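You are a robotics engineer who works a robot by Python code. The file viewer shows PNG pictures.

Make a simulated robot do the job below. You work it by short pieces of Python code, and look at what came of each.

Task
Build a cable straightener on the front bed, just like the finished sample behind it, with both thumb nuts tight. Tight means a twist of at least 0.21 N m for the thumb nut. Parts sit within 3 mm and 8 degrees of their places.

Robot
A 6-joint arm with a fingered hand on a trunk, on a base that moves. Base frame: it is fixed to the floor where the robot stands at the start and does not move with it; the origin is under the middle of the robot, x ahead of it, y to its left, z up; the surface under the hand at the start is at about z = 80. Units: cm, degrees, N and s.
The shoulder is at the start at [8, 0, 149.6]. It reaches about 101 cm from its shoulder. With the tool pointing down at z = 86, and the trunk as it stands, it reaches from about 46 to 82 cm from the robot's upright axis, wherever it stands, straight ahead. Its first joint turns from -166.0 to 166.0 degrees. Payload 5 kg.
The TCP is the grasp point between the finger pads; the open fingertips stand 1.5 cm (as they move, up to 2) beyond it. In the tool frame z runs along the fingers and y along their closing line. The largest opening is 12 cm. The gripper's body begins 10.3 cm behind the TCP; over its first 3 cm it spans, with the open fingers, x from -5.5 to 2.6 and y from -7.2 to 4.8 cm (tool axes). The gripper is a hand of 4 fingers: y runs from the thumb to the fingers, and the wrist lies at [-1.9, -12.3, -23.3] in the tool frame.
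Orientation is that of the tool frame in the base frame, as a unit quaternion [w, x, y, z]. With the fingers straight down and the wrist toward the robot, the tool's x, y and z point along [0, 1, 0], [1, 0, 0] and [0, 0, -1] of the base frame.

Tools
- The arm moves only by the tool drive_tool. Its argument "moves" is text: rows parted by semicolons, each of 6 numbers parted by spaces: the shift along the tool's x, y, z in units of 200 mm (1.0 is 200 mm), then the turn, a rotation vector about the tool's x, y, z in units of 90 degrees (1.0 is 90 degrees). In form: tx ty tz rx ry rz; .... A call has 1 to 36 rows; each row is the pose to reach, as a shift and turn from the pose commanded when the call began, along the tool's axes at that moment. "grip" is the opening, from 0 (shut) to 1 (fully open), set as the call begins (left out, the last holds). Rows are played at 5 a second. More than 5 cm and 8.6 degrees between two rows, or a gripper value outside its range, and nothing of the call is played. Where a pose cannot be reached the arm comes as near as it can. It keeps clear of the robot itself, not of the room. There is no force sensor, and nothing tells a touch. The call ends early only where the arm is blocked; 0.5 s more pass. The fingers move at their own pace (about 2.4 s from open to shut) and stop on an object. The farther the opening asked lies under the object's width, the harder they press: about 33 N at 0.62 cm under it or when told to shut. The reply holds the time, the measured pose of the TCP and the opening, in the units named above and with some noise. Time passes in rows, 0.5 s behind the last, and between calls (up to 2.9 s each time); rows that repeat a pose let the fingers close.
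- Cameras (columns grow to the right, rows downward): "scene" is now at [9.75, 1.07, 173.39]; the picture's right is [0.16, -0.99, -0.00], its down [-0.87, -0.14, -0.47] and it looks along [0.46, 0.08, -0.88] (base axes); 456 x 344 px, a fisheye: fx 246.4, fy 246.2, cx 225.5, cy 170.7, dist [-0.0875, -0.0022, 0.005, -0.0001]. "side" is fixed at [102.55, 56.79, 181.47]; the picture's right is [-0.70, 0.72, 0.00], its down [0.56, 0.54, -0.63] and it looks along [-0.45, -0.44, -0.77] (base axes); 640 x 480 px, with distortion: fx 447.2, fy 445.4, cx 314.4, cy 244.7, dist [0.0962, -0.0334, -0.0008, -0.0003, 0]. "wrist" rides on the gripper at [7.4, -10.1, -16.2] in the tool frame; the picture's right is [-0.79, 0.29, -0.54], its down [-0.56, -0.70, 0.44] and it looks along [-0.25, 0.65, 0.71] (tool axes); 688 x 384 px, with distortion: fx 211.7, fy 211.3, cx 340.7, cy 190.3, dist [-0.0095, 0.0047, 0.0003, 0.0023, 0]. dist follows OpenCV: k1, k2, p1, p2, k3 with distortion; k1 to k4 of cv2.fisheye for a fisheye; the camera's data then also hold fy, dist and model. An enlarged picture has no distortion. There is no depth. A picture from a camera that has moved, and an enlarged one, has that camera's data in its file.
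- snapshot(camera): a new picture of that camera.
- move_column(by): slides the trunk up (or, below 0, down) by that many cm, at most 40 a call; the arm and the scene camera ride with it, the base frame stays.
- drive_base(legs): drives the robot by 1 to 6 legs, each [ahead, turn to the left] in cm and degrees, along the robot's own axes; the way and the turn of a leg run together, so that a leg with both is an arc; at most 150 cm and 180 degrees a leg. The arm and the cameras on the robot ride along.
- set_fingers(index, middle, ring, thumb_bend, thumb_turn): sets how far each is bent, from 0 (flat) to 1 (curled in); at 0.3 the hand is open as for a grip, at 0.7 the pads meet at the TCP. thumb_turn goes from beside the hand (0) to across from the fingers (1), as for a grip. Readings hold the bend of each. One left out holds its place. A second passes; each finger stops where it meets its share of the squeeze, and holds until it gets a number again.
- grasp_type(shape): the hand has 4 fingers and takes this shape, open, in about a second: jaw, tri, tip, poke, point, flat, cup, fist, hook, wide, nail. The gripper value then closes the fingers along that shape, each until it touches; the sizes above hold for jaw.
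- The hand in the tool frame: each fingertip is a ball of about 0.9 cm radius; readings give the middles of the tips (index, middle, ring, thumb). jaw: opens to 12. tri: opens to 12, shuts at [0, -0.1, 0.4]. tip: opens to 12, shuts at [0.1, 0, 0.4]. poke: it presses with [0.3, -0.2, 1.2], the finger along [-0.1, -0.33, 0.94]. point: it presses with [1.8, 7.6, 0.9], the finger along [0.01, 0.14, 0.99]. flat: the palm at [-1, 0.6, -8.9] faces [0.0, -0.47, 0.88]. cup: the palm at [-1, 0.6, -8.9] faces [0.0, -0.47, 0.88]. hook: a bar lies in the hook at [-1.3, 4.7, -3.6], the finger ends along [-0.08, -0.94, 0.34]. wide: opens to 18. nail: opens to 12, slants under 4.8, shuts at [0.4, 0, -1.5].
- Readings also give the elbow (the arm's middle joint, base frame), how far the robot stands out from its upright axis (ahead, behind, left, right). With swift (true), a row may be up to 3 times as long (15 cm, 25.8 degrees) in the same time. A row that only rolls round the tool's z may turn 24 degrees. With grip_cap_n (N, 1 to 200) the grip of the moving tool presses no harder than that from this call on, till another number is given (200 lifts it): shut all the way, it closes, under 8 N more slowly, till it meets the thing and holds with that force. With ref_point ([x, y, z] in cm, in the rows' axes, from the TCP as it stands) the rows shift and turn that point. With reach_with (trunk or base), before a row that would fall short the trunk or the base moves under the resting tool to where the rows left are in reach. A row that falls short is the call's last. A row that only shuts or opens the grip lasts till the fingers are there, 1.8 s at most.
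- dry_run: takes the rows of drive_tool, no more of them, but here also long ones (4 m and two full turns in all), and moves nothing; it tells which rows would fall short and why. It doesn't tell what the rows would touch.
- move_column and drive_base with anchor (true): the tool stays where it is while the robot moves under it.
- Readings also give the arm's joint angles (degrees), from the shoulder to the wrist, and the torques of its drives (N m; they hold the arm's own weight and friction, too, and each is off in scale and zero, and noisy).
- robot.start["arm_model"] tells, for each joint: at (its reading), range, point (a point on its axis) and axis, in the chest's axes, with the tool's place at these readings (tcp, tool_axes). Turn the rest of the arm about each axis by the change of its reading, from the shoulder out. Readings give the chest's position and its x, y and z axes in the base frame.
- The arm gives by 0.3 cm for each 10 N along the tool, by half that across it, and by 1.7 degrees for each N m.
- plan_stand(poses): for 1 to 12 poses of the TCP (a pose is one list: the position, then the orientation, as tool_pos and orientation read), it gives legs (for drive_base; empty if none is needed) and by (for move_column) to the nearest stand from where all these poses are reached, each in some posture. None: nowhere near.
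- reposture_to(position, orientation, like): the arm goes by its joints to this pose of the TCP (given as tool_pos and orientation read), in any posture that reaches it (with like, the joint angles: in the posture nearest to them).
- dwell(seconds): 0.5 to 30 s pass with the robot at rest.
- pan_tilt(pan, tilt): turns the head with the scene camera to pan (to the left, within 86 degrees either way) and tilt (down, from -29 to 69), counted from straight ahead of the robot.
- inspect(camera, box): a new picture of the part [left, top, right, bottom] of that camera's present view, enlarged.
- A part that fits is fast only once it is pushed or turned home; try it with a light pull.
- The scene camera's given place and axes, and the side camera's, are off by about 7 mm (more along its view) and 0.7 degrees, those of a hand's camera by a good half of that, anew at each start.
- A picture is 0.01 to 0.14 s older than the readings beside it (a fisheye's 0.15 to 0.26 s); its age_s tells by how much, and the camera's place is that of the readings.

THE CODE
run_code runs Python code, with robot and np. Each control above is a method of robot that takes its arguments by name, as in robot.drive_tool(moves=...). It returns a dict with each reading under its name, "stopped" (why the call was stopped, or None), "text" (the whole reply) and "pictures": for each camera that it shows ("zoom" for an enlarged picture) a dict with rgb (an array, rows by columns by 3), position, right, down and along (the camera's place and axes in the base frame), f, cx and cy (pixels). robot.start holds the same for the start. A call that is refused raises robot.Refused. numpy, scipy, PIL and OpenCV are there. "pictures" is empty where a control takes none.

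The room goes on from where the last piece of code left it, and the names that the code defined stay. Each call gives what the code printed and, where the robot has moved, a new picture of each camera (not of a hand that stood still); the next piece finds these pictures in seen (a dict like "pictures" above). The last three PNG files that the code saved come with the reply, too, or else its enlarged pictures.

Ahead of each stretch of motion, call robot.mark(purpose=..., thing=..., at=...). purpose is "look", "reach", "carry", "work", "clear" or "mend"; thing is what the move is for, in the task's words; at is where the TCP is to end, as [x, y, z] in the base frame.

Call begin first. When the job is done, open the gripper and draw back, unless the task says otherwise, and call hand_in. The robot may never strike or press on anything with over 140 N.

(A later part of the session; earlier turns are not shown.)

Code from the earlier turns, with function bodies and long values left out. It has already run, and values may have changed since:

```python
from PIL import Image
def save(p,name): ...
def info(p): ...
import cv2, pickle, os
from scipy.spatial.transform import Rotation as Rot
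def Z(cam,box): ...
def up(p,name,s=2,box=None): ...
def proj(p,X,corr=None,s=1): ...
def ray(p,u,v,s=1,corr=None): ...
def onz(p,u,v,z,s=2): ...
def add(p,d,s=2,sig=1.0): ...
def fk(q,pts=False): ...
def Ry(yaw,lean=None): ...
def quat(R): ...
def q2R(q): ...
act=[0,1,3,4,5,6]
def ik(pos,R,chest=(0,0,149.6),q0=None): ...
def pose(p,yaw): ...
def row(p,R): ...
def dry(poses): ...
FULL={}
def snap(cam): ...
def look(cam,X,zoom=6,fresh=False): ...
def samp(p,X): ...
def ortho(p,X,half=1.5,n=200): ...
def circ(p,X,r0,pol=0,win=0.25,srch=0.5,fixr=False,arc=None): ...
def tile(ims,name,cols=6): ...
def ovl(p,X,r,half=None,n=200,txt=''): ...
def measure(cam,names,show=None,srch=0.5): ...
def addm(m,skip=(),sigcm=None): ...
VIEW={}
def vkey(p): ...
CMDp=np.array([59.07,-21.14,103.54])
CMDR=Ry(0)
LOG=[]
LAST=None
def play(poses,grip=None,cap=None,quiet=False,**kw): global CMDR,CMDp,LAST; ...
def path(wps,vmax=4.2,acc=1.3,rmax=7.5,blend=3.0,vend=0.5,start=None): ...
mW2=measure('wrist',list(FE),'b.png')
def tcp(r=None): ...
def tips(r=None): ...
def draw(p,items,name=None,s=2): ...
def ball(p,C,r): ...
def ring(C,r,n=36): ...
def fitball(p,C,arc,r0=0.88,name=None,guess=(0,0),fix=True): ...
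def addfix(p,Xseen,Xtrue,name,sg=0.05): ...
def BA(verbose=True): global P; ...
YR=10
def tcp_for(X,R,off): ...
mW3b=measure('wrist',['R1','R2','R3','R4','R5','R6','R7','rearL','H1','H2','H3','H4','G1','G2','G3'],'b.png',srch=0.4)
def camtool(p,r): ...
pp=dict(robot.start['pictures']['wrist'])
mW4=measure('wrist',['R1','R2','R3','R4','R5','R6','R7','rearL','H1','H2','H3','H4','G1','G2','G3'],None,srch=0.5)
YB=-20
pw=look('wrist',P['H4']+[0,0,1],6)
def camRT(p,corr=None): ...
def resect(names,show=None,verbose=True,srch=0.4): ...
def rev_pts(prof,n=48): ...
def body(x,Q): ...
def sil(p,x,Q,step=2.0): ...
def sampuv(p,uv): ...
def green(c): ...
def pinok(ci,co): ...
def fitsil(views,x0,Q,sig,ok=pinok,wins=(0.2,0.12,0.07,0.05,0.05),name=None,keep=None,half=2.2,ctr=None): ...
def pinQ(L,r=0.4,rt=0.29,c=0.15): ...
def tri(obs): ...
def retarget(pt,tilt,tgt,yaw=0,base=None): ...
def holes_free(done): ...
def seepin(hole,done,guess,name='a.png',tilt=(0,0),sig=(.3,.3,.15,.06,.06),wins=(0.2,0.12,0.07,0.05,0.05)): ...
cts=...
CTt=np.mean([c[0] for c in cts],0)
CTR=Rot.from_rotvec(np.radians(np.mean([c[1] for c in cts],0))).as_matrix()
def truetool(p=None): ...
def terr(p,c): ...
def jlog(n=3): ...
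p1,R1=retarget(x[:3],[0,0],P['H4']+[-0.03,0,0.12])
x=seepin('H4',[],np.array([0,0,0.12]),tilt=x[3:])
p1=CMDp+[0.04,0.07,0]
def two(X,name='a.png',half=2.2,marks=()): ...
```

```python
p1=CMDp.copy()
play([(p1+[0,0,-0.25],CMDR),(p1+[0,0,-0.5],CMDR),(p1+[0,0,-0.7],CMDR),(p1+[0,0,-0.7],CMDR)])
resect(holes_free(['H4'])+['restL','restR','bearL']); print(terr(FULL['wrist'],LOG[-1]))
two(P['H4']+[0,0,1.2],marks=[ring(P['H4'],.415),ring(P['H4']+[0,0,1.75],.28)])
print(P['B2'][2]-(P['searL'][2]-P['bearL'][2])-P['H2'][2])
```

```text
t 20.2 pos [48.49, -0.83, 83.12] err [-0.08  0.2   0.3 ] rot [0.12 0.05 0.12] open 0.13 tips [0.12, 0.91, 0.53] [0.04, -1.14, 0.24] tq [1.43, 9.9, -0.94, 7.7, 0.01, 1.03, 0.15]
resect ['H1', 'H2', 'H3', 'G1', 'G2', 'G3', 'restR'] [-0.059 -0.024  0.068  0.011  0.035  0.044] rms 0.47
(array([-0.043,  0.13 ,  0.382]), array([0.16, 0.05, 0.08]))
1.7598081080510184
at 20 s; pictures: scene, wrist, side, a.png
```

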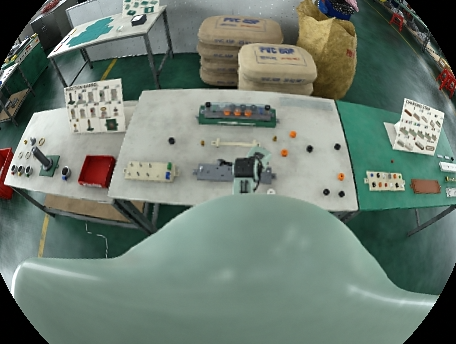

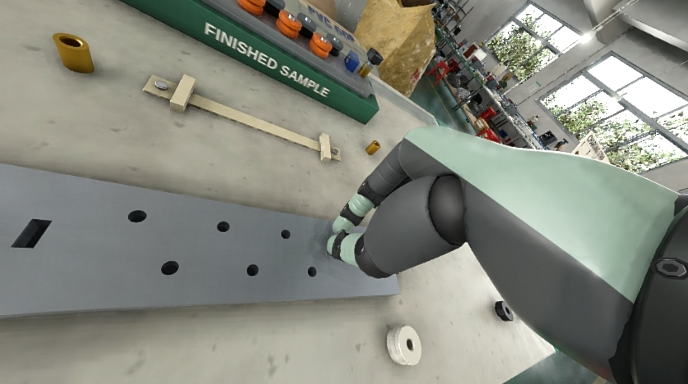

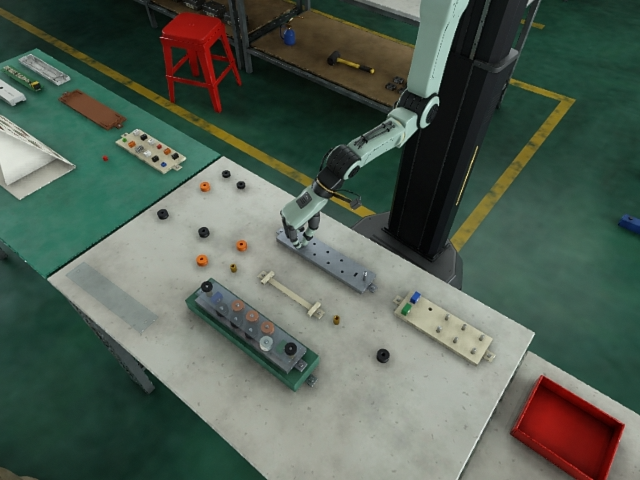

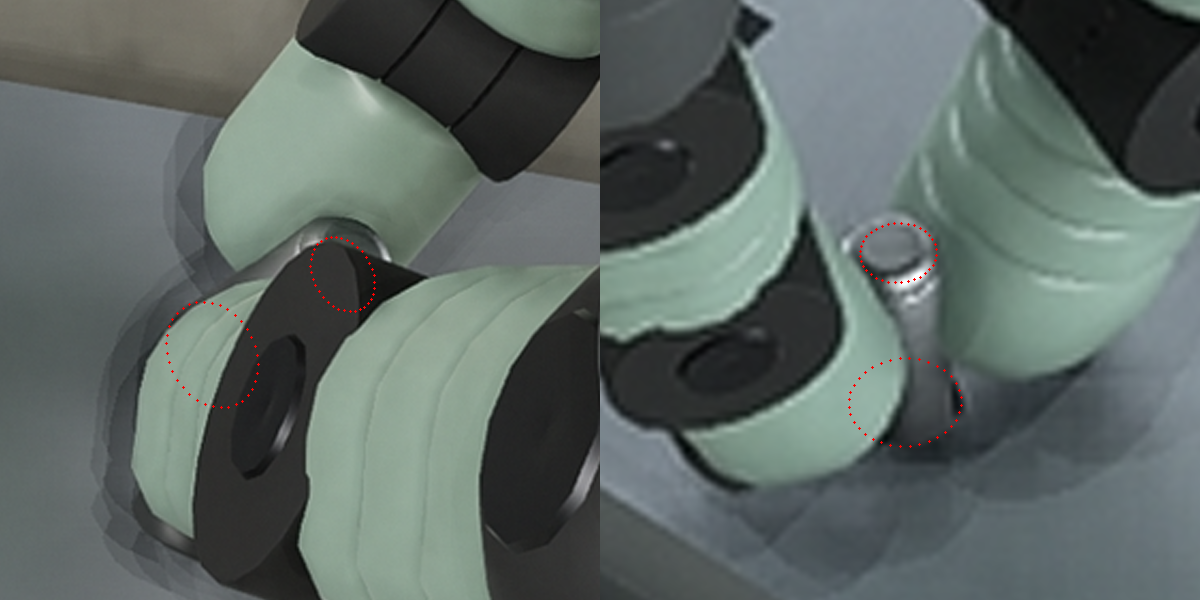

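```python
p1=CMDp.copy()
play([(p1+[0,0,-0.15],CMDR),(p1+[0,0,-0.3],CMDR),(p1+[0,0,-0.3],CMDR)])
resect(holes_free(['H4'])+['restL','restR','bearL']); print(terr(FULL['wrist'],LOG[-1]))
two(P['H4']+[0,0,1.2],marks=[ring(P['H4'],.415),ring(P['H4']+[0,0,1.75],.28)])
```

```text
t 20.9 pos [48.49, -0.82, 83.11] err [-0.08  0.21  0.59] rot [0.12 0.05 0.12] open 0.13 tips [0.12, 0.91, 0.53] [0.04, -1.14, 0.24] tq [1.15, 7.82, -0.74, 5.54, 0.07, 0.91, 0.0]
resect ['H1', 'H2', 'H3', 'G1', 'G2', 'G3', 'restL', 'restR'] [-0.056 -0.029  0.068  0.017  0.027  0.041] rms 0.49
(array([-0.04 ,  0.141,  0.676]), array([0.23, 0.02, 0.09]))
at 21 s; pictures: scene, wrist, side, a.png
```

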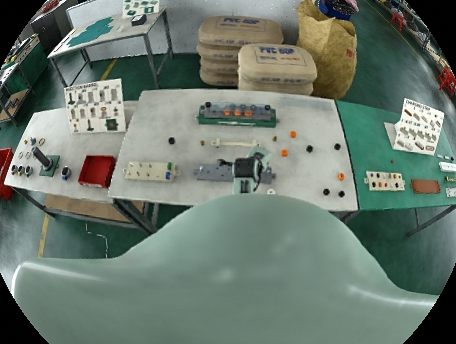

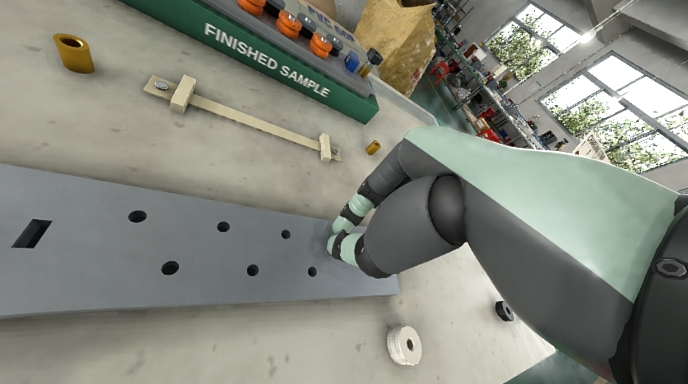

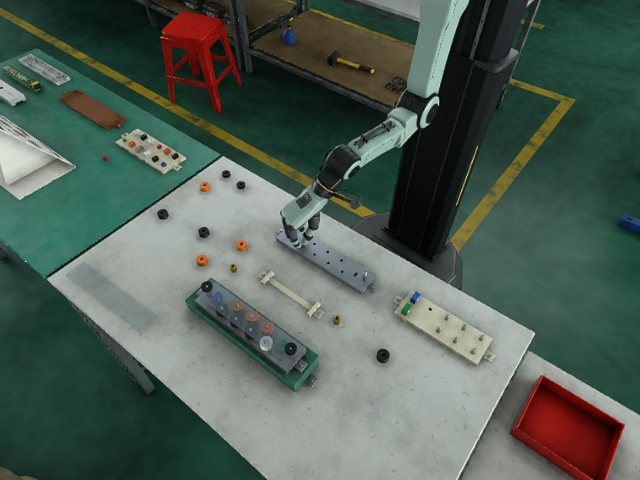

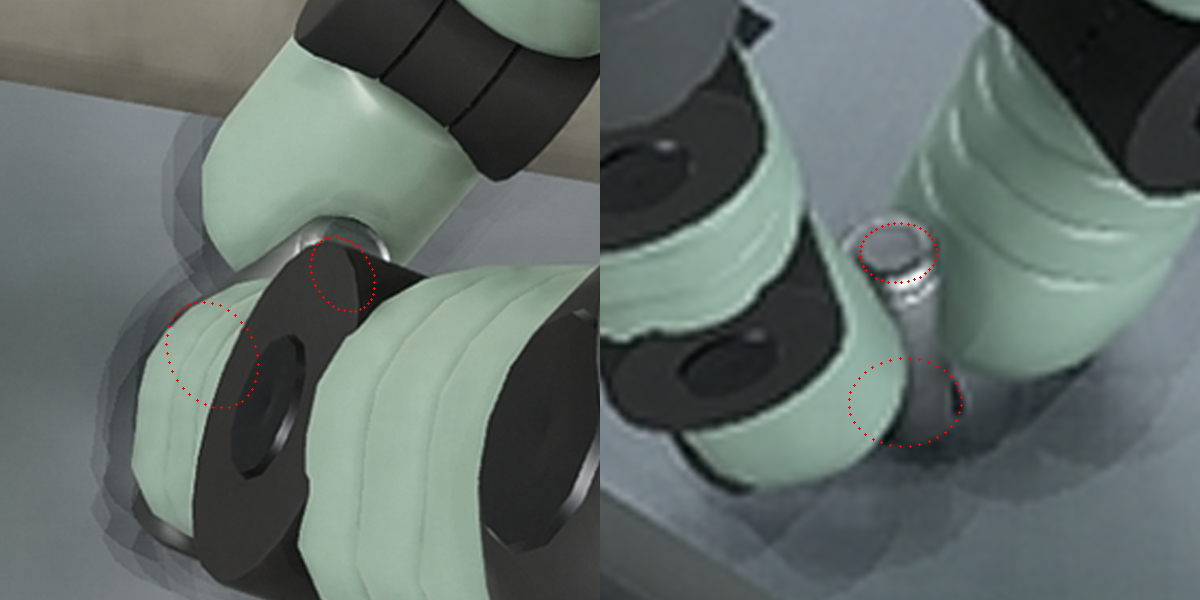

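```python
robot.mark(purpose='clear',thing='first pin',at=[48.3,0,87])
p1=CMDp+[0,0,0.6]
play([(p1,CMDR),(p1,CMDR)],grip=0.17)
play(path([(p1+[0,0,2.5],CMDR),(p1+[-0.3,0.5,4.5],CMDR)],vend=0.4))
resect(holes_free(['H4'])+['restL','restR','bearL']); print(terr(FULL['wrist'],LOG[-1]))
def top3(X,r=0.305,pol=1,name=None,cams=('wrist','side'),srch=0.25):
    ob=[];ims=[]
    for cam in cams:
        p=look(cam,X); Y,rr,e=circ(p,X,r,pol,srch=srch); ob.append(ray(p,*proj(p,Y))); ims.append(ovl(p,Y,rr,n=300)); print(cam,np.round(Y-X,3),round(rr,3),round(e,3))
    if name: tile(ims,name)
    return tri(ob)
X,e=top3(P['H4']+[0,0,1.8],name='b.png'); print(X-P['H4'],e)
two(P['H4']+[0,0,1.2],marks=[ring(P['H4'],.415),ring(P['H4']+[0,0,1.76],.28)])
```

```text
t 21.8 pos [48.55, -0.99, 83.24] err [-0.02  0.04  0.12] rot [0.15 0.21 0.12] open 0.8 tips [0.19, 1.17, 0.51] [0.07, -1.26, 0.29] tq [1.38, 9.73, -1.0, 10.29, -0.31, 1.2, 0.16]
t 23.2 pos [48.29, -0.55, 87.7] err [ 0.02 -0.02  0.08] rot [0.06 0.14 0.12] open 2.12 tips [0.09, 1.9, 0.47] [-0.03, -2.11, 0.23] tq [1.67, 10.61, -0.85, 9.74, -0.3, 1.45, 0.24]
resect ['H1', 'H2', 'H3', 'G1', 'G2', 'G3', 'restL', 'restR'] [-0.091  0.011 -0.02   0.028 -0.002  0.045] rms 0.56
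(array([0.055, 0.134, 0.12 ]), array([0.08, 0.05, 0.06]))
wrist [ 0.012 -0.     0.   ] 0.277 0.013
side [-0.034 -0.01   0.   ] 0.258 0.005
[-0.00686255  0.02236482  1.84686089] [np.float64(0.004), np.float64(0.004)]
at 23 s; pictures: scene, wrist, side, b.png, a.png
```

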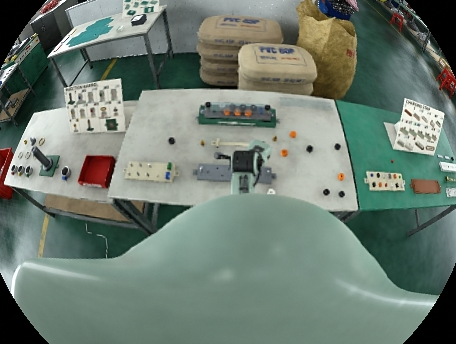

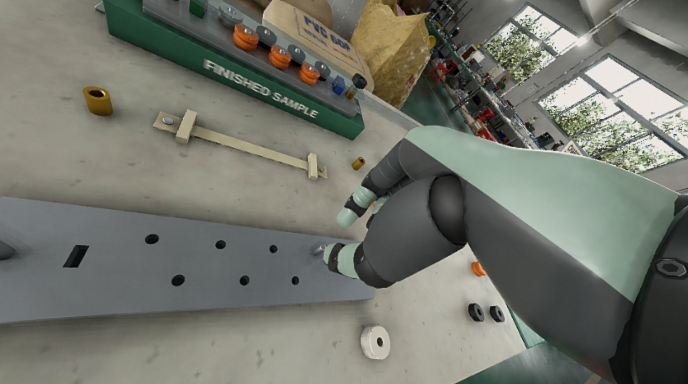

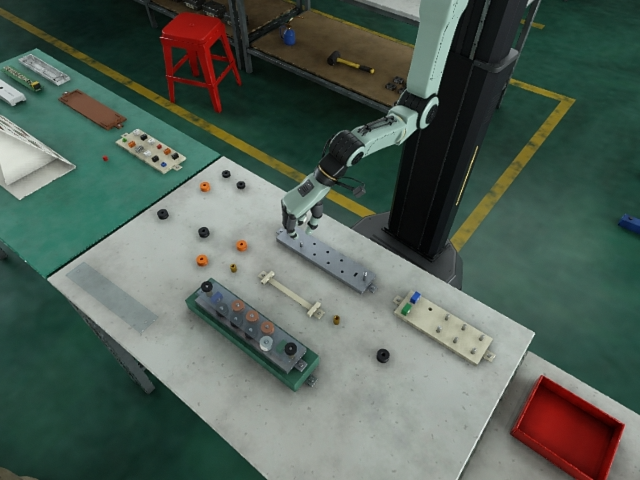

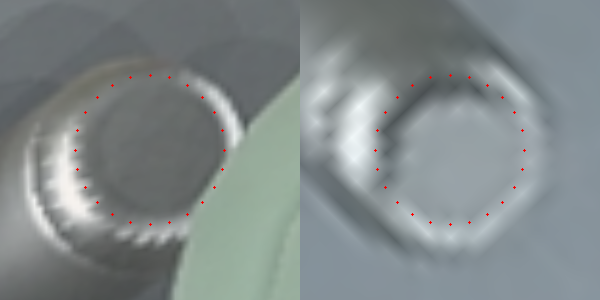

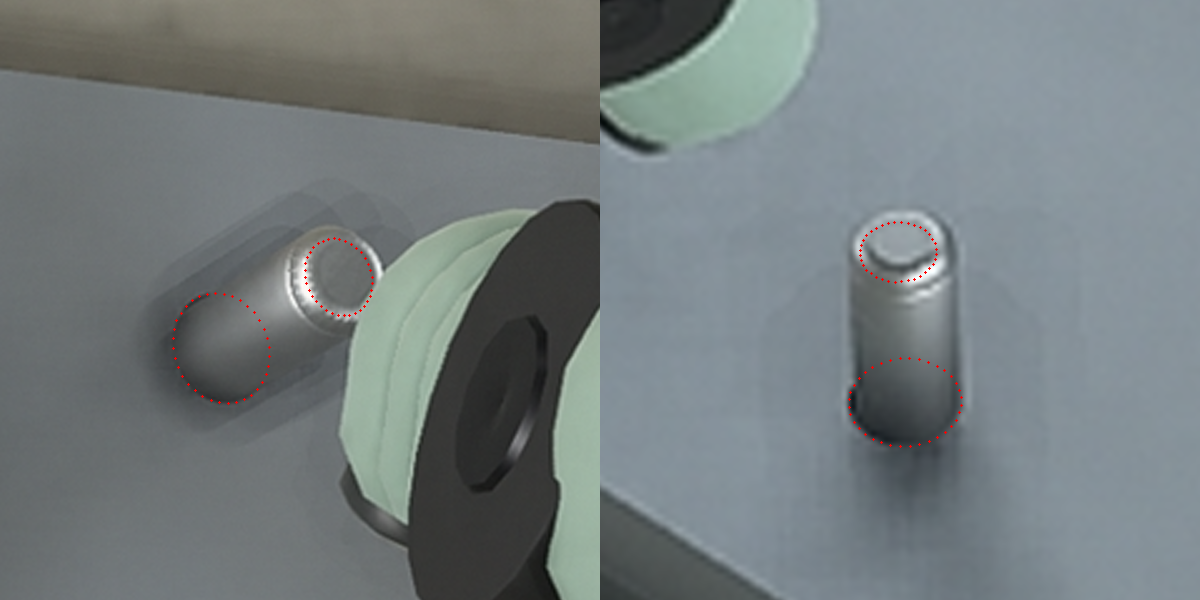

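```python
ims=[]
for n in ['F1','F2','F3','B1','B2','B3','B4']:
    p=look('side',P[n]); Y,rr,e=circ(p,P[n],0.258,1,srch=0.1); ims.append(ovl(p,Y,rr,half=.8,txt=n)); print(n,np.round(Y-P[n],3),round(rr,3))
    m={'F1':'G1','F2':'G2','F3':'G3','B1':'H1','B2':'H2','B3':'H3','B4':'H4'}[n]
    exp=P[m]+(P['searL']+P['searR']-P['bearL']-P['bearR'])/2
    t,d=ray(p,*proj(p,Y)); X,_=tri([(t,d),(exp,np.array([0,0,1.]))]); print('   height',round(X[2]-exp[2],3),_,np.round(P[n]-exp,2))
tile(ims,'a.png',4)
print(P['searL']-P['bearL'],P['searR']-P['bearR'])
p=look('wrist',P['F2'],6); up(p,'b.png')
```

```text
F1 [ 0.014 -0.037  0.   ] 0.272
   height 1.824 [np.float64(0.006), np.float64(0.006)] [-0.04  0.01  1.76]
F2 [ 0.019 -0.014  0.   ] 0.272
   height 1.811 [np.float64(0.006), np.float64(0.006)] [-0.04 -0.01  1.76]
F3 [-0.004 -0.019  0.   ] 0.27
   height 1.807 [np.float64(0.004), np.float64(0.004)] [-0.02 -0.    1.76]
B1 [ 0.023 -0.018  0.   ] 0.271
   height 1.813 [np.float64(0.011), np.float64(0.011)] [-0.06  0.01  1.76]
B2 [ 0.02  -0.018  0.   ] 0.27
   height 1.824 [np.float64(0.005), np.float64(0.005)] [-0.05 -0.01  1.76]
B3 [ 0.012 -0.011  0.   ] 0.271
   height 1.815 [np.float64(0.007), np.float64(0.007)] [-0.04 -0.01  1.76]
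B4 [ 0.024 -0.032  0.   ] 0.274
   height 1.822 [np.float64(0.003), np.float64(0.003)] [-0.05 -0.    1.76]
[29.79883996  2.87826089  4.0359403 ] [29.84345406  2.89882924  4.03564226]
at 23 s; pictures: a.png, b.png
```

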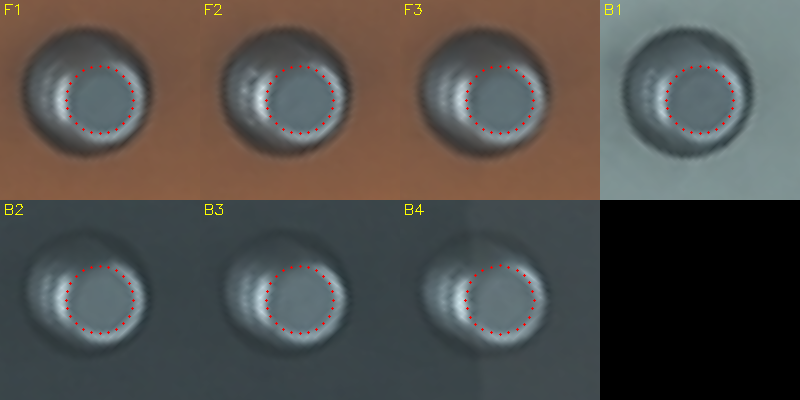

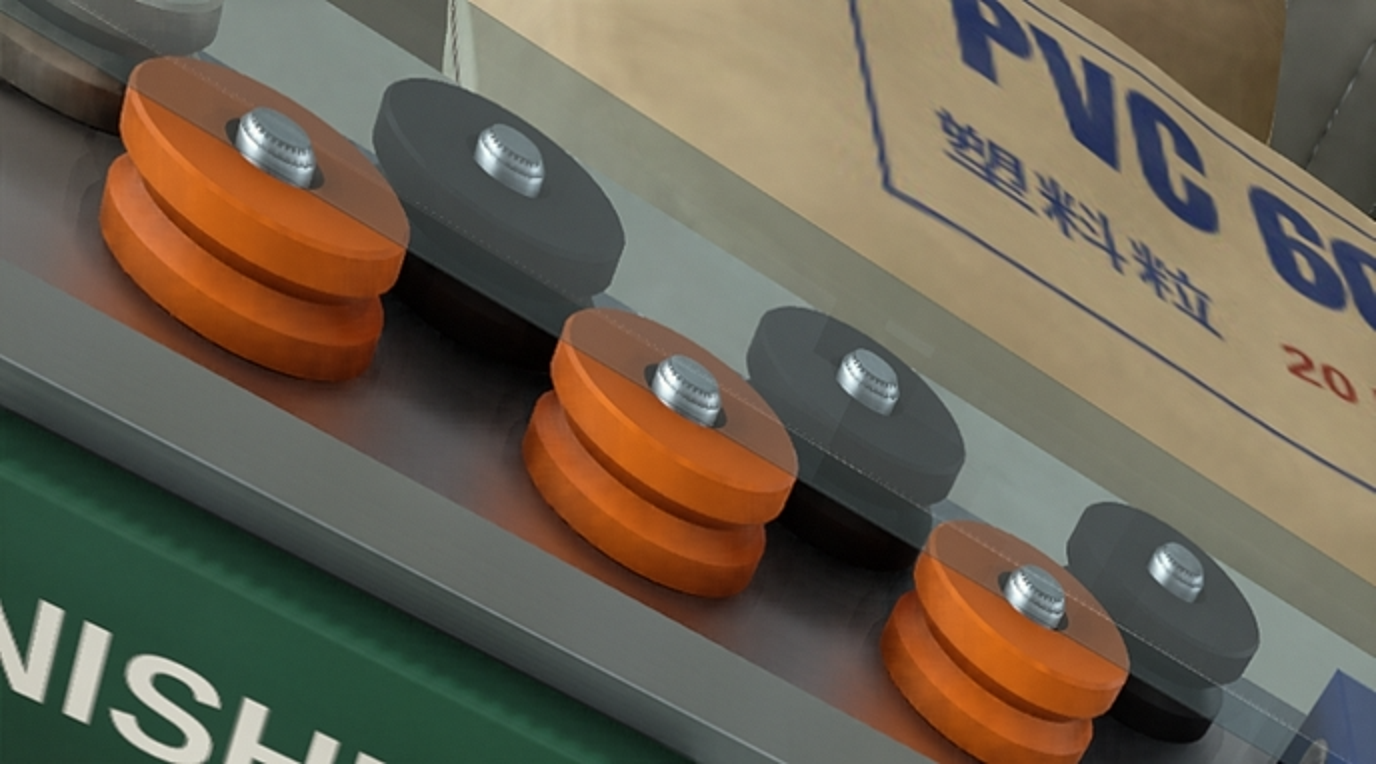

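```python
BIAS=np.array([0.0,0.12,0.05])
tp,tR=truetool(mW2['H1'][0]);
# pin tip in the tool frame, from the first pin
LEAN=[-4,0,0]
PINTOOL=np.array([0.0,0.0,0.0])
t_,R_=truetool(pw); PINTOOL=R_.T@(P['H4']+[0.05,0.285,0.96]-t_); print('first pin tip in tool',PINTOOL)
DONE=['H4']
def est():
    """hand pose from readings and the hand camera's data"""
    p,R=tcp(); f=FULL.get('wrist') or snap('wrist'); t,Rc=truetool(f)
    w=0.9 if vkey(f) in VIEW else 0.4
    return p*(1-w)+t*w,Rc
def fetch_pin(rn):
    R=Ry(YR,LEAN); g=tcp_for(P[rn]+[0,0,-0.50],R,[0.05,-0.03,0.40])
    robot.mark(purpose='reach',thing='pin in the rack',at=g.round(2).tolist())
    c=g-BIAS
    w=[]
    if CMDp[2]<87: w.append((np.array([CMDp[0],CMDp[1],88.5]),CMDR))
    w+=[(np.array([CMDp[0]-1,min(CMDp[1]+5,14),89.0]),CMDR),(np.array([c[0]+0.3,c[1]-3,88.5]),R),(c+[0,0,2.2],R),(c,R)]
    play(path(w,blend=4,vend=0.25,acc=1.0),grip=0.17,quiet=True)
    p,_=est(); d=R.T@(p-g); print(rn,'off in tool axes',np.round(d,2))
    if abs(d[0])>0.14 or abs(d[1])>0.25 or abs(d[2])>0.2: play([(CMDp-(p-g),R)],quiet=True); print(' corrected',np.round(R.T@(est()[0]-g),2))
    r=play([(CMDp,CMDR)],grip=0,cap=20)
    return r
def bring_pin(hole,hgt=0.45):
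    R=Ry(YB,LEAN); h=tcp_for(P[hole]+[0,0,hgt],R,PINTOOL)-BIAS
    robot.mark(purpose='carry',thing='pin to its hole in the front bed',at=(h+BIAS-[0,0,hgt+1.05]).round(2).tolist())
    c=CMDp.copy()
    w=[(c+[0,0,3.6],CMDR),(np.array([c[0]+0.5,c[1]-4,90.0]),CMDR),(np.array([h[0],h[1]+1.5,90.0]),R),(h+[0,0,2.0],R),(h,R)]
    rows=path(w,blend=3.0,vend=0.22,acc=0.9); play(rows+[rows[-1]])
    p,Rt=est(); return seepin(hole,DONE,p+Rt@PINTOOL-P[hole],wins=(0.25,0.15,0.08,0.05,0.05))
fetch_pin('R2')
x=bring_pin('G3')
t_,R_=truetool(); print('tip in tool',R_.T@(x[:3]-t_),terr(FULL['wrist'],LOG[-1]))
```

```text
first pin tip in tool [ 0.09131377 -0.14355104  2.5979264 ]
R2 off in tool axes [-0.07 -0.13  0.3 ]
 corrected [-0.07 -0.01 -0.25]
t 28.9 pos [39.73, 41.63, 83.27] err [-0.14 -0.02 -0.03] rot [ 0.07 -0.14 -0.09] open 0.31 tips [0.22, 0.91, 0.55] [0.0, -1.14, 0.34] tq [1.12, 17.24, -0.84, 10.3, -0.82, 1.23, 0.18]
t 32.5 pos [45.2, 0.99, 84.64] err [-0.08 -0.16 -0.01] rot [ 0.24  0.17 -0.04] open 0.25 tips [0.27, 0.92, 0.45] [0.09, -1.17, 0.28] tq [0.72, 8.36, -0.28, 10.38, -0.52, 1.3, 0.23]
resect ['H1', 'H2', 'H3', 'G1', 'G2', 'restL', 'restR'] [ 0.063 -0.078 -0.154  0.024  0.076  0.035] rms 0.5
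G3 tip [-0.179 -0.08   0.022] tilt [ 3.2 -3.1] [49, 59] 0.0128
tip in tool [ 0.12844581 -0.2450128   3.0106423 ] (array([-0.112, -0.027,  0.041]), array([ 0.14,  0.22, -0.09]))
at 33 s; pictures: scene, wrist, side, a.png
```

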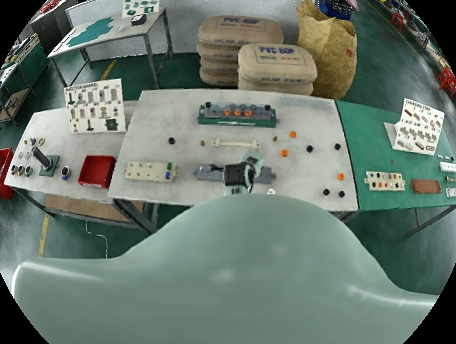

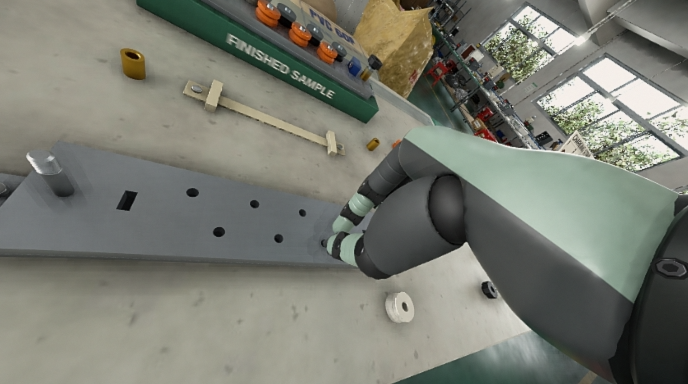

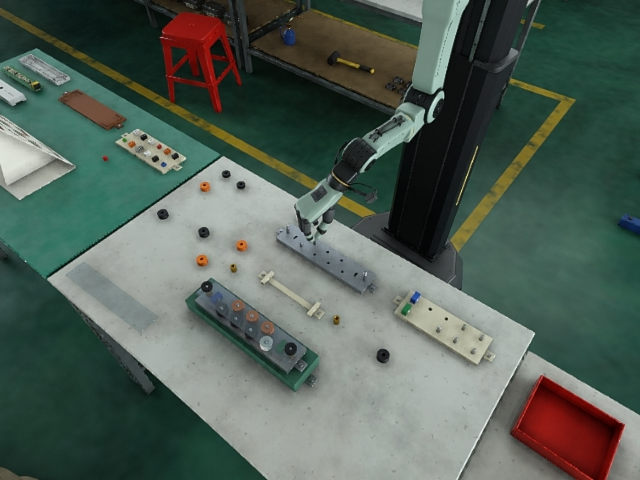

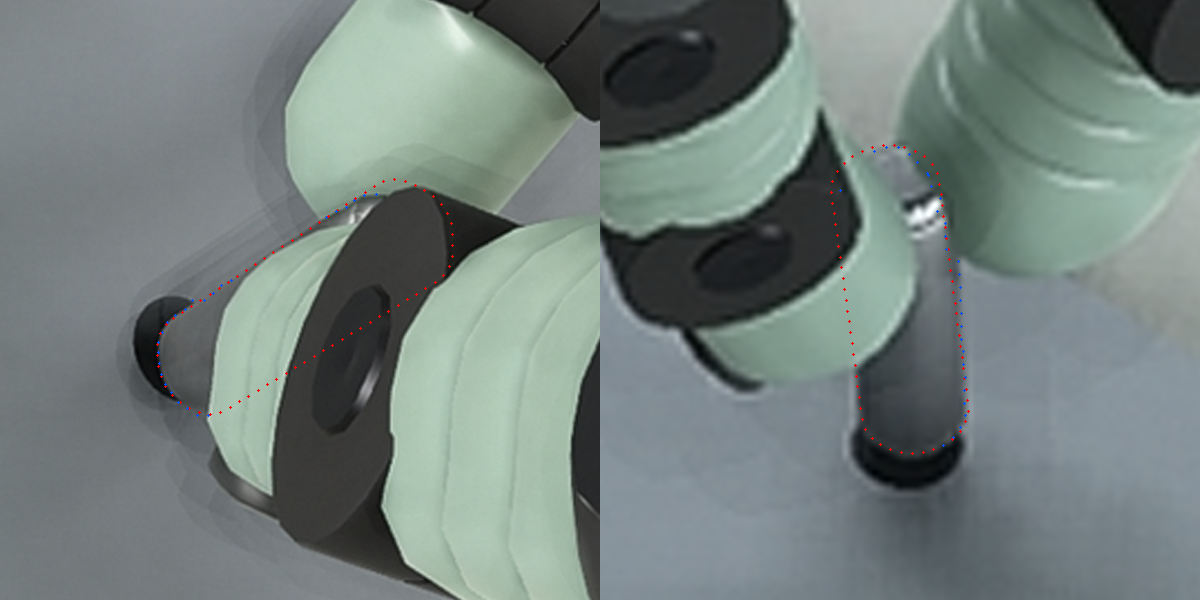

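```python
p1,R1=retarget(x[:3],np.radians([2.0,-1.8]),P['G3']+[0,0,0.12])
Rh=Rot.from_rotvec(Rot.from_matrix(R1@CMDR.T).as_rotvec()/2).as_matrix()@CMDR
play([((CMDp+p1)/2+[0,0,0.05],Rh),(p1,R1),(p1,R1),(p1,R1)])
x=seepin('G3',DONE,np.array([0,0,0.12]),tilt=x[3:]-np.radians([2.0,-1.8])); print(terr(FULL['wrist'],LOG[-1])); jlog(2)
```

```text
t 33.4 pos [45.28, 1.48, 84.73] err [-0.08  0.16 -0.02] rot [-0.3   0.11  0.03] open 0.25 tips [0.27, 0.92, 0.45] [0.09, -1.17, 0.28] tq [1.23, 8.91, -0.99, 11.07, -0.44, 1.51, 0.1]
resect ['H1', 'H2', 'H3', 'G1', 'G2', 'restL', 'restR'] [-0.107  0.052 -0.016  0.048  0.082 -0.003] rms 0.63
G3 tip [0.076 0.085 0.111] tilt [ 0.9 -1.4] [49, 58] 0.0133
(array([-0.053,  0.063,  0.025]), array([-0.2 ,  0.06, -0.07]))
dq [ 46.39 -18.77  24.12  10.16   1.77 -18.5 ] err [-0.04 -0.04  0.04  0.11 -0.15  0.03]
dq [-1.69 -0.88  0.03 -3.34  1.98  2.3 ] err [-0.35  0.03 -0.09 -0.45 -0.13  0.33]
at 33 s; pictures: scene, wrist, side, a.png
```

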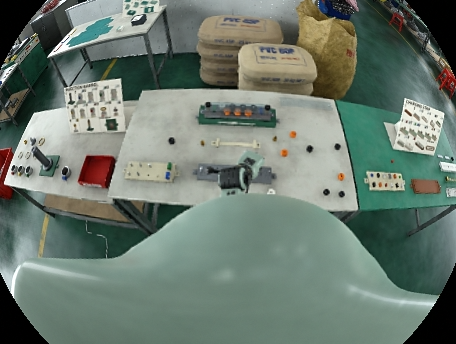

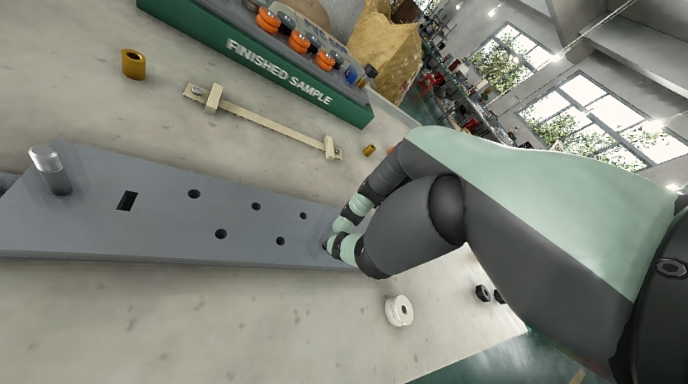

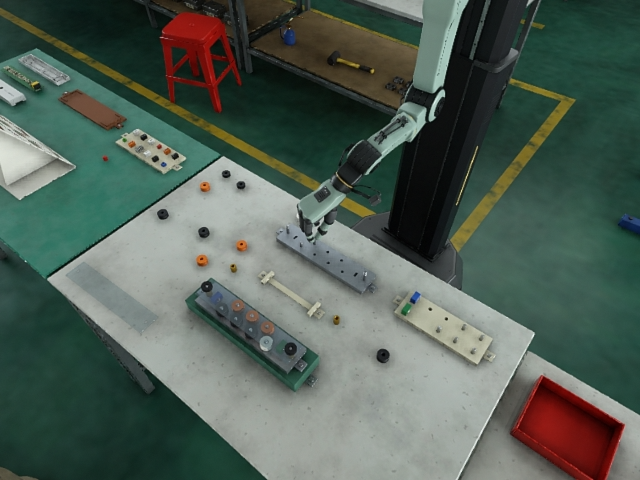

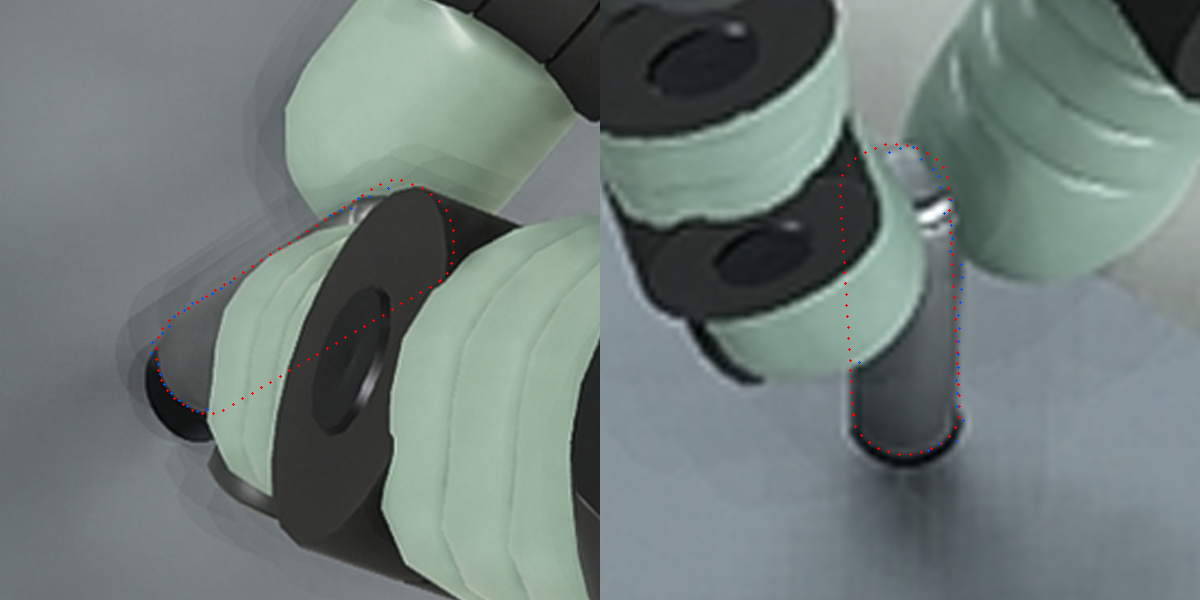

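```python
def insert_pin(hole,x,gain=0.65):
    d=x[:3]-P[hole]; z0=truetool()[0][2]; c=CMDp-np.array([d[0],d[1],0])*gain; R=CMDR; h=d[2]
    robot.mark(purpose='work',thing='push the pin into its hole',at=(c-[0,0,h+1.05]).round(2).tolist())
    zs=([0.15] if h>0.3 else [])+[min(h,0.03),-0.2,-0.5]
    play([(c+[0,0,z-h],R) for z in zs],quiet=True)
    resect(holes_free(DONE+[hole])+['restL','restR','bearL'],verbose=False); dep=z0-est()[0][2]-h
    print('depth reached',round(dep,2),LAST['joint torques'],LAST['fingertips'][0],LAST['fingertips'][3])
    two(P[hole]+[0,0,1.2],name='b.png',marks=[ring(P[hole],.415),ring(P[hole]+[0,0,2.4],.28)])
    if dep<0.3: return False
    play([(c+[0,0,z-h],R) for z in [-0.8,-1.1,-1.35]],quiet=True)
    resect(holes_free(DONE+[hole])+['restL','restR','bearL'],verbose=False); dep=z0-est()[0][2]-h
    print('depth reached',round(dep,2),LAST['joint torques'],LAST['fingertips'][0],LAST['fingertips'][3])
    two(P[hole]+[0,0,1.2],name='c.png',marks=[ring(P[hole],.415),ring(P[hole]+[0,0,1.85],.28)])
    return True
ok=insert_pin('G3',x); print(ok)
```

```text
depth reached 0.36 [0.18, 7.86, -1.46, 11.02, -0.76, 1.58, 0.18] [0.27, 0.92, 0.45] [0.09, -1.17, 0.28]
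depth reached 1.07 [0.29, 7.15, -0.99, 8.66, -0.36, 1.32, 0.05] [0.27, 0.92, 0.45] [-0.02, -1.07, 0.39]
True
at 35 s; pictures: scene, wrist, side, b.png, c.png
```

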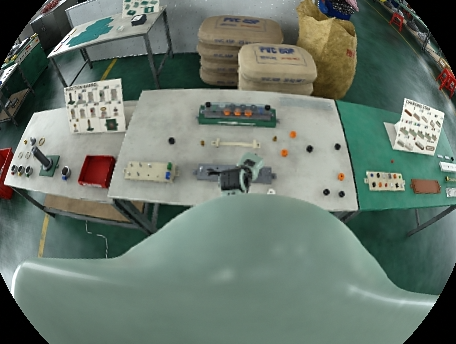

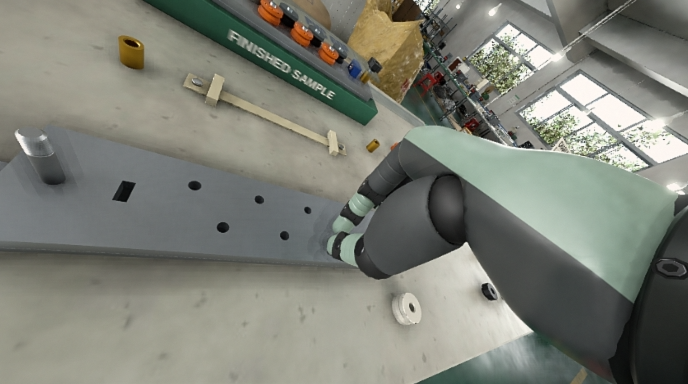

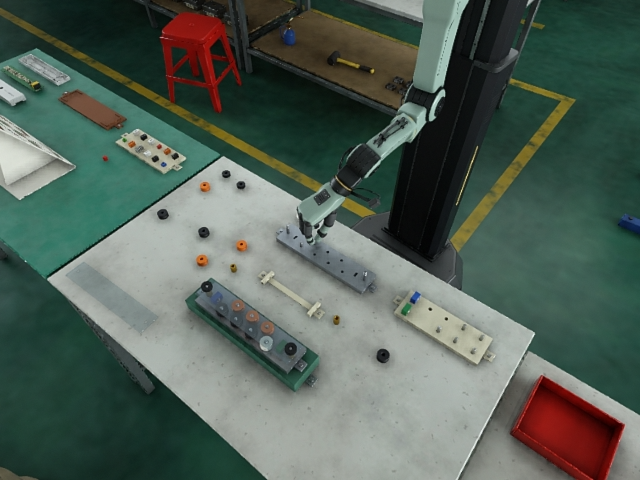

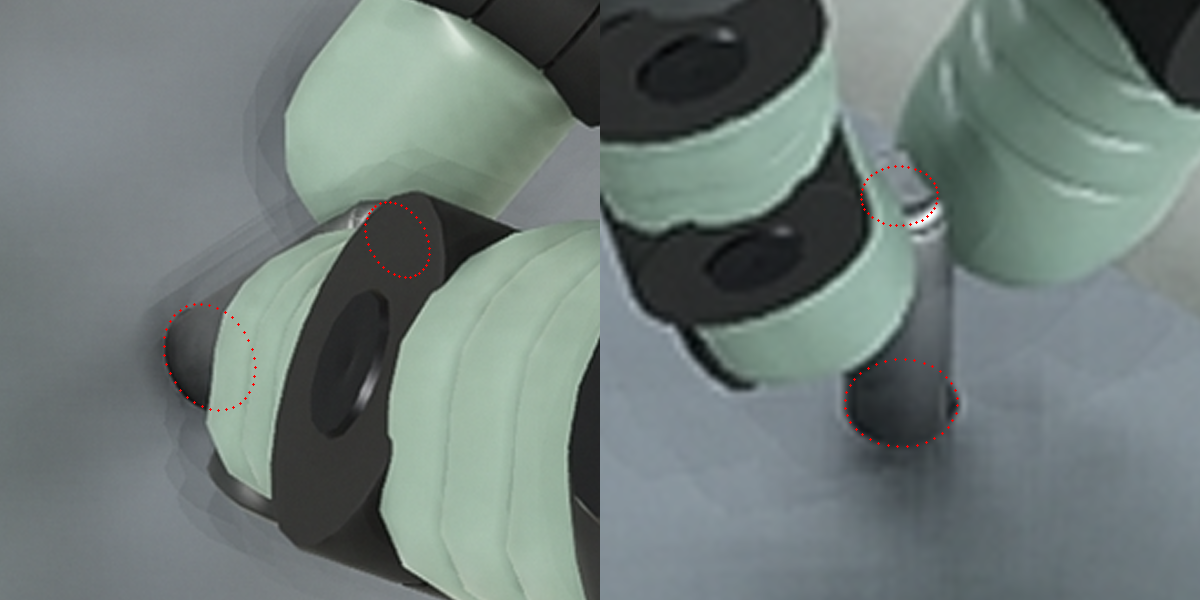

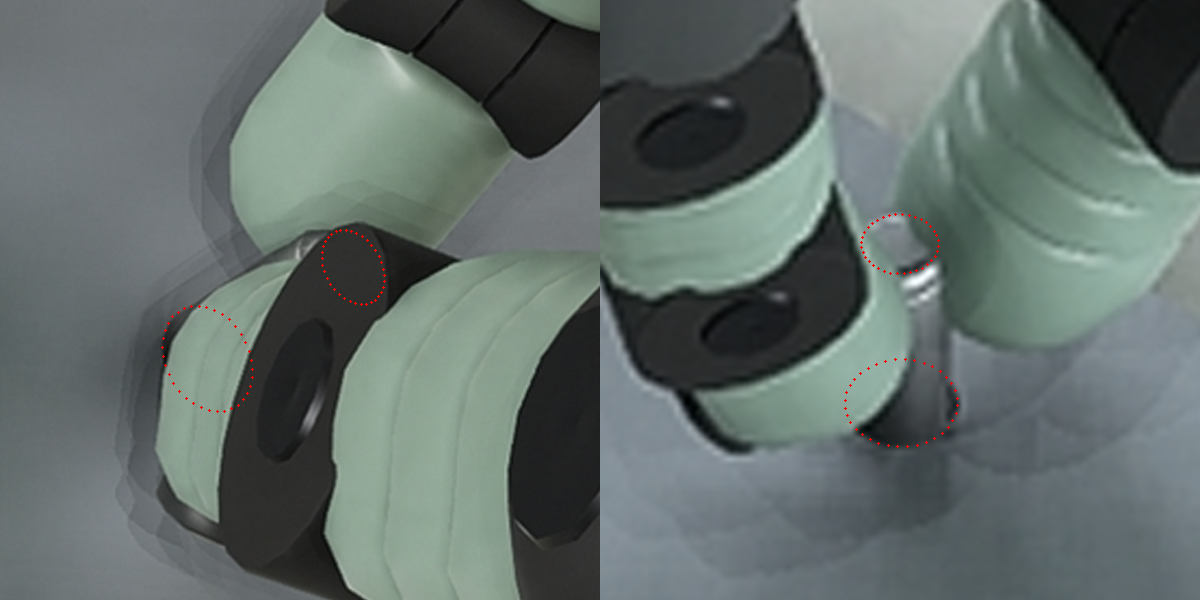

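```python
def release(thing,grip=0.17,lift=0.3):
    robot.mark(purpose='clear',thing=thing,at=(CMDp+[0,0,4]).round(2).tolist())
    p1=CMDp+[0,0,lift]; play([(p1,CMDR),(p1,CMDR)],grip=grip,quiet=True)
def intool(p):
    """the same picture, with the camera placed in the tool frame"""
    q=dict(p); q['position']=CTt; q['right'],q['down'],q['along']=CTR.T; return q
def pin_in_tool(rn,R,g):
    # place the picture as if the hand were exactly at its aim, then see where the pin's top appears
    p=look('wrist',P[rn]); q=dict(p); q['position']=g+R@CTt; q['right'],q['down'],q['along']=(R@CTR).T
    X,r,e=circ(q,P[rn],0.295,1,srch=0.45); return R.T@(X-P[rn]),r,e,ovl(q,X,r,half=1.2,n=300)
def fetch_pin(rn):
    R=Ry(YR,LEAN); g=tcp_for(P[rn]+[0,0,-0.50],R,[0.08,-0.05,0.40])
    robot.mark(purpose='reach',thing='pin in the rack',at=g.round(2).tolist())
    c=g-BIAS
    w=[(np.array([CMDp[0],CMDp[1],86.5]),CMDR),(np.array([CMDp[0]-1,min(CMDp[1]+5,15),89.0]),CMDR),(np.array([c[0]+0.3,c[1]-3,88.5]),R),(c+[0,0,2.2],R),(c,R)]
    rows=path(w,blend=4,vend=0.2,acc=0.9); play(rows,quiet=True)
    d,r,e,im=pin_in_tool(rn,R,g); print(rn,'pin seen off',np.round(d,2),round(r,3),round(e,3),'readings: hand off',np.round(R.T@(est()[0]-g),2)); Image.fromarray(im).save('d.png')
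    if abs(d[0])>0.2 and e<0.015: play([(CMDp+R@[d[0]*0.6,0,0],R)],quiet=True); print(' corrected')
    return play([(CMDp,CMDR)],grip=0,cap=20)
PINTOOL=np.array([0.11,-0.19,2.7])
release('second pin'); DONE.append('G3')
fetch_pin('R3')
x=bring_pin('H3',0.5)
t_,R_=truetool(); print('tip in tool',R_.T@(x[:3]-t_),terr(FULL['wrist'],LOG[-1]))
```

```text
R3 pin seen off [0.09 0.17 0.01] 0.301 0.005 readings: hand off [ 0.03 -0.18  0.14]
t 41.5 pos [39.17, 46.08, 82.9] err [-0.2   0.08 -0.1 ] rot [-0.02 -0.07  0.06] open 0.22 tips [0.25, 0.85, 0.51] [-0.16, -1.19, 0.26] tq [0.59, 18.39, -0.76, 10.72, -0.82, 1.04, 0.17]
t 45.3 pos [48.02, 3.92, 84.58] err [-0.04  0.14 -0.22] rot [-0.08  0.23 -0.05] open 0.22 tips [0.24, 0.79, 0.53] [-0.02, -1.13, 0.3] tq [-0.18, 11.14, -0.62, 10.77, -0.66, 1.59, 0.15]
resect ['H1', 'H2', 'G1', 'G2', 'restL', 'bearL'] [-0.01   0.135 -0.002 -0.002  0.018  0.031] rms 0.53
H3 tip [0.034 0.04  0.524] tilt [ 1.2 -0.5] [72, 80] 0.0115
tip in tool [ 0.18044371 -0.19861755  2.58402826] (array([ 0.034,  0.097, -0.041]), array([-0.19,  0.2 , -0.14]))
at 45 s; pictures: scene, wrist, side, d.png, a.png
```

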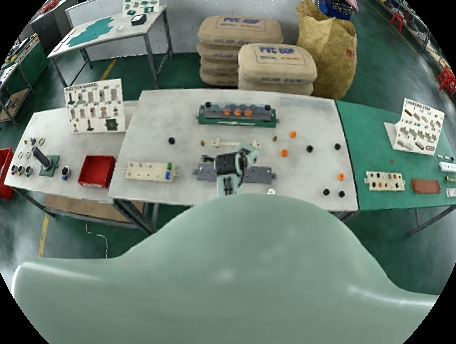

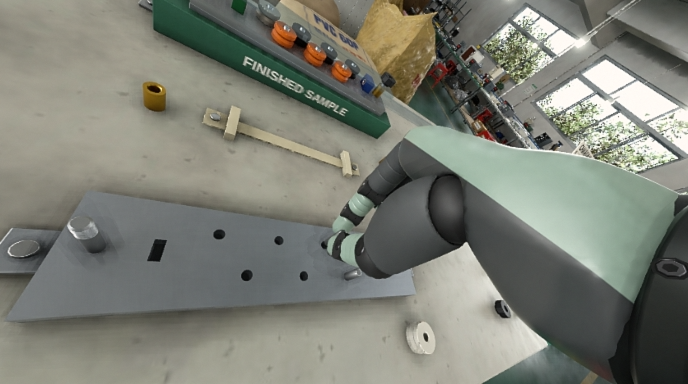

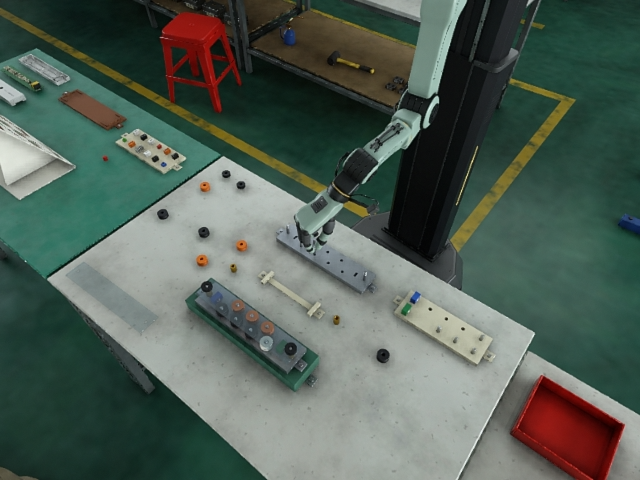

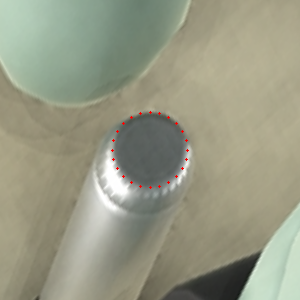

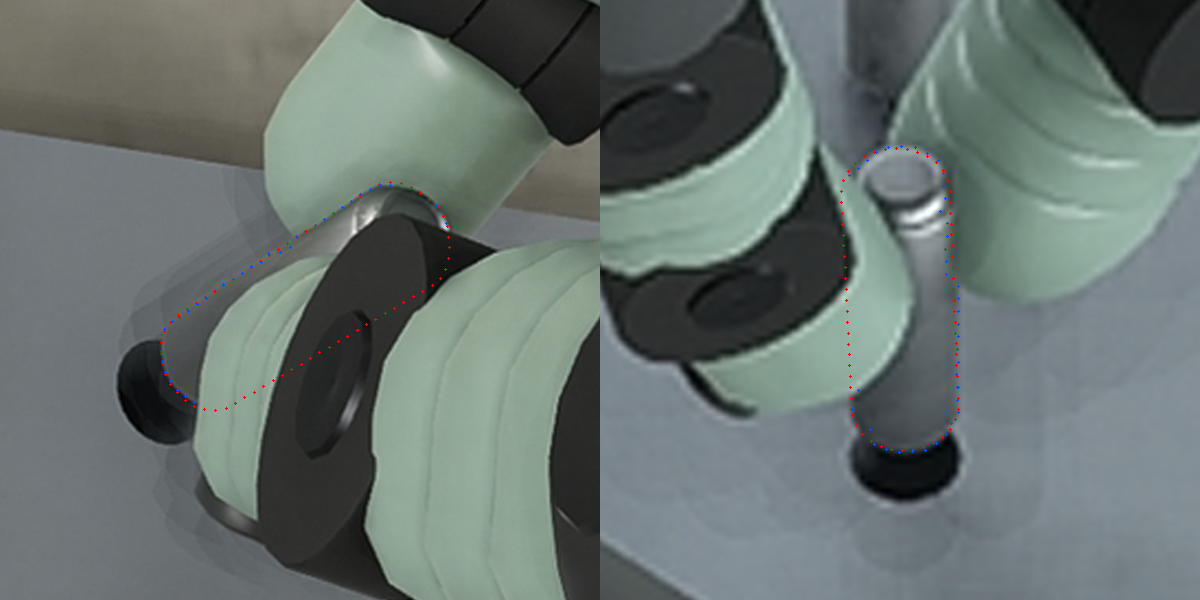

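```python
def finish_pin(hole,x):
    d=x[:3]-P[hole]
    if np.hypot(*d[:2])>0.2:
        p1=CMDp-np.array([d[0]*0.75,d[1]*0.75,d[2]-0.2]); play([((CMDp+p1)/2,CMDR),(p1,CMDR),(p1,CMDR)],quiet=True)
        x=seepin(hole,DONE,np.array([0,0,0.2]),tilt=x[3:])
    ok=insert_pin(hole,x)
    return ok
ok=finish_pin('H3',x); print(ok)
if ok:
    release('third pin'); DONE.append('H3')
    PINTOOL=np.array([0.14,-0.19,2.65])
    fetch_pin('R4'); x=bring_pin('G2',0.5)
    t_,R_=truetool(); print('tip in tool',R_.T@(x[:3]-t_),terr(FULL['wrist'],LOG[-1]))
```

```text
depth reached 0.38 [0.8, 11.65, -1.43, 10.32, -0.48, 1.46, 0.12] [0.24, 0.79, 0.53] [-0.02, -1.13, 0.3]
depth reached 1.04 [0.77, 9.15, -1.3, 9.28, -0.26, 1.06, 0.15] [0.24, 0.79, 0.53] [0.06, -1.11, 0.34]
True
R4 pin seen off [0.13 0.11 0.01] 0.3 0.005 readings: hand off [-0.05 -0.01  0.01]
t 54.1 pos [38.92, 50.54, 83.04] err [-0.04  0.07  0.05] rot [-0.02 -0.07  0.06] open 0.21 tips [0.39, 0.89, 0.52] [-0.05, -1.22, 0.29] tq [0.33, 21.16, -0.56, 10.57, -0.95, 1.13, 0.12]
t 57.8 pos [44.62, 6.0, 85.04] err [-0.22  0.15  0.29] rot [-0.18  0.16  0.11] open 0.28 tips [0.33, 0.85, 0.48] [0.15, -1.14, 0.37] tq [1.4, 8.6, -1.11, 11.16, -0.77, 1.53, 0.23]
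resect ['H1', 'H2', 'G1', 'restL', 'bearL'] [ 0.156 -0.106 -0.128  0.056  0.029 -0.008] rms 0.51
G2 tip [-0.143  0.352  0.895] tilt [ 2.3 -1.3] [82, 87] 0.011
tip in tool [ 0.43140853 -0.2726606   2.64473881] (array([-0.156,  0.174,  0.447]), array([-0.09,  0.17,  0.11]))
at 58 s; pictures: scene, wrist, side, c.png, d.png, a.png
```

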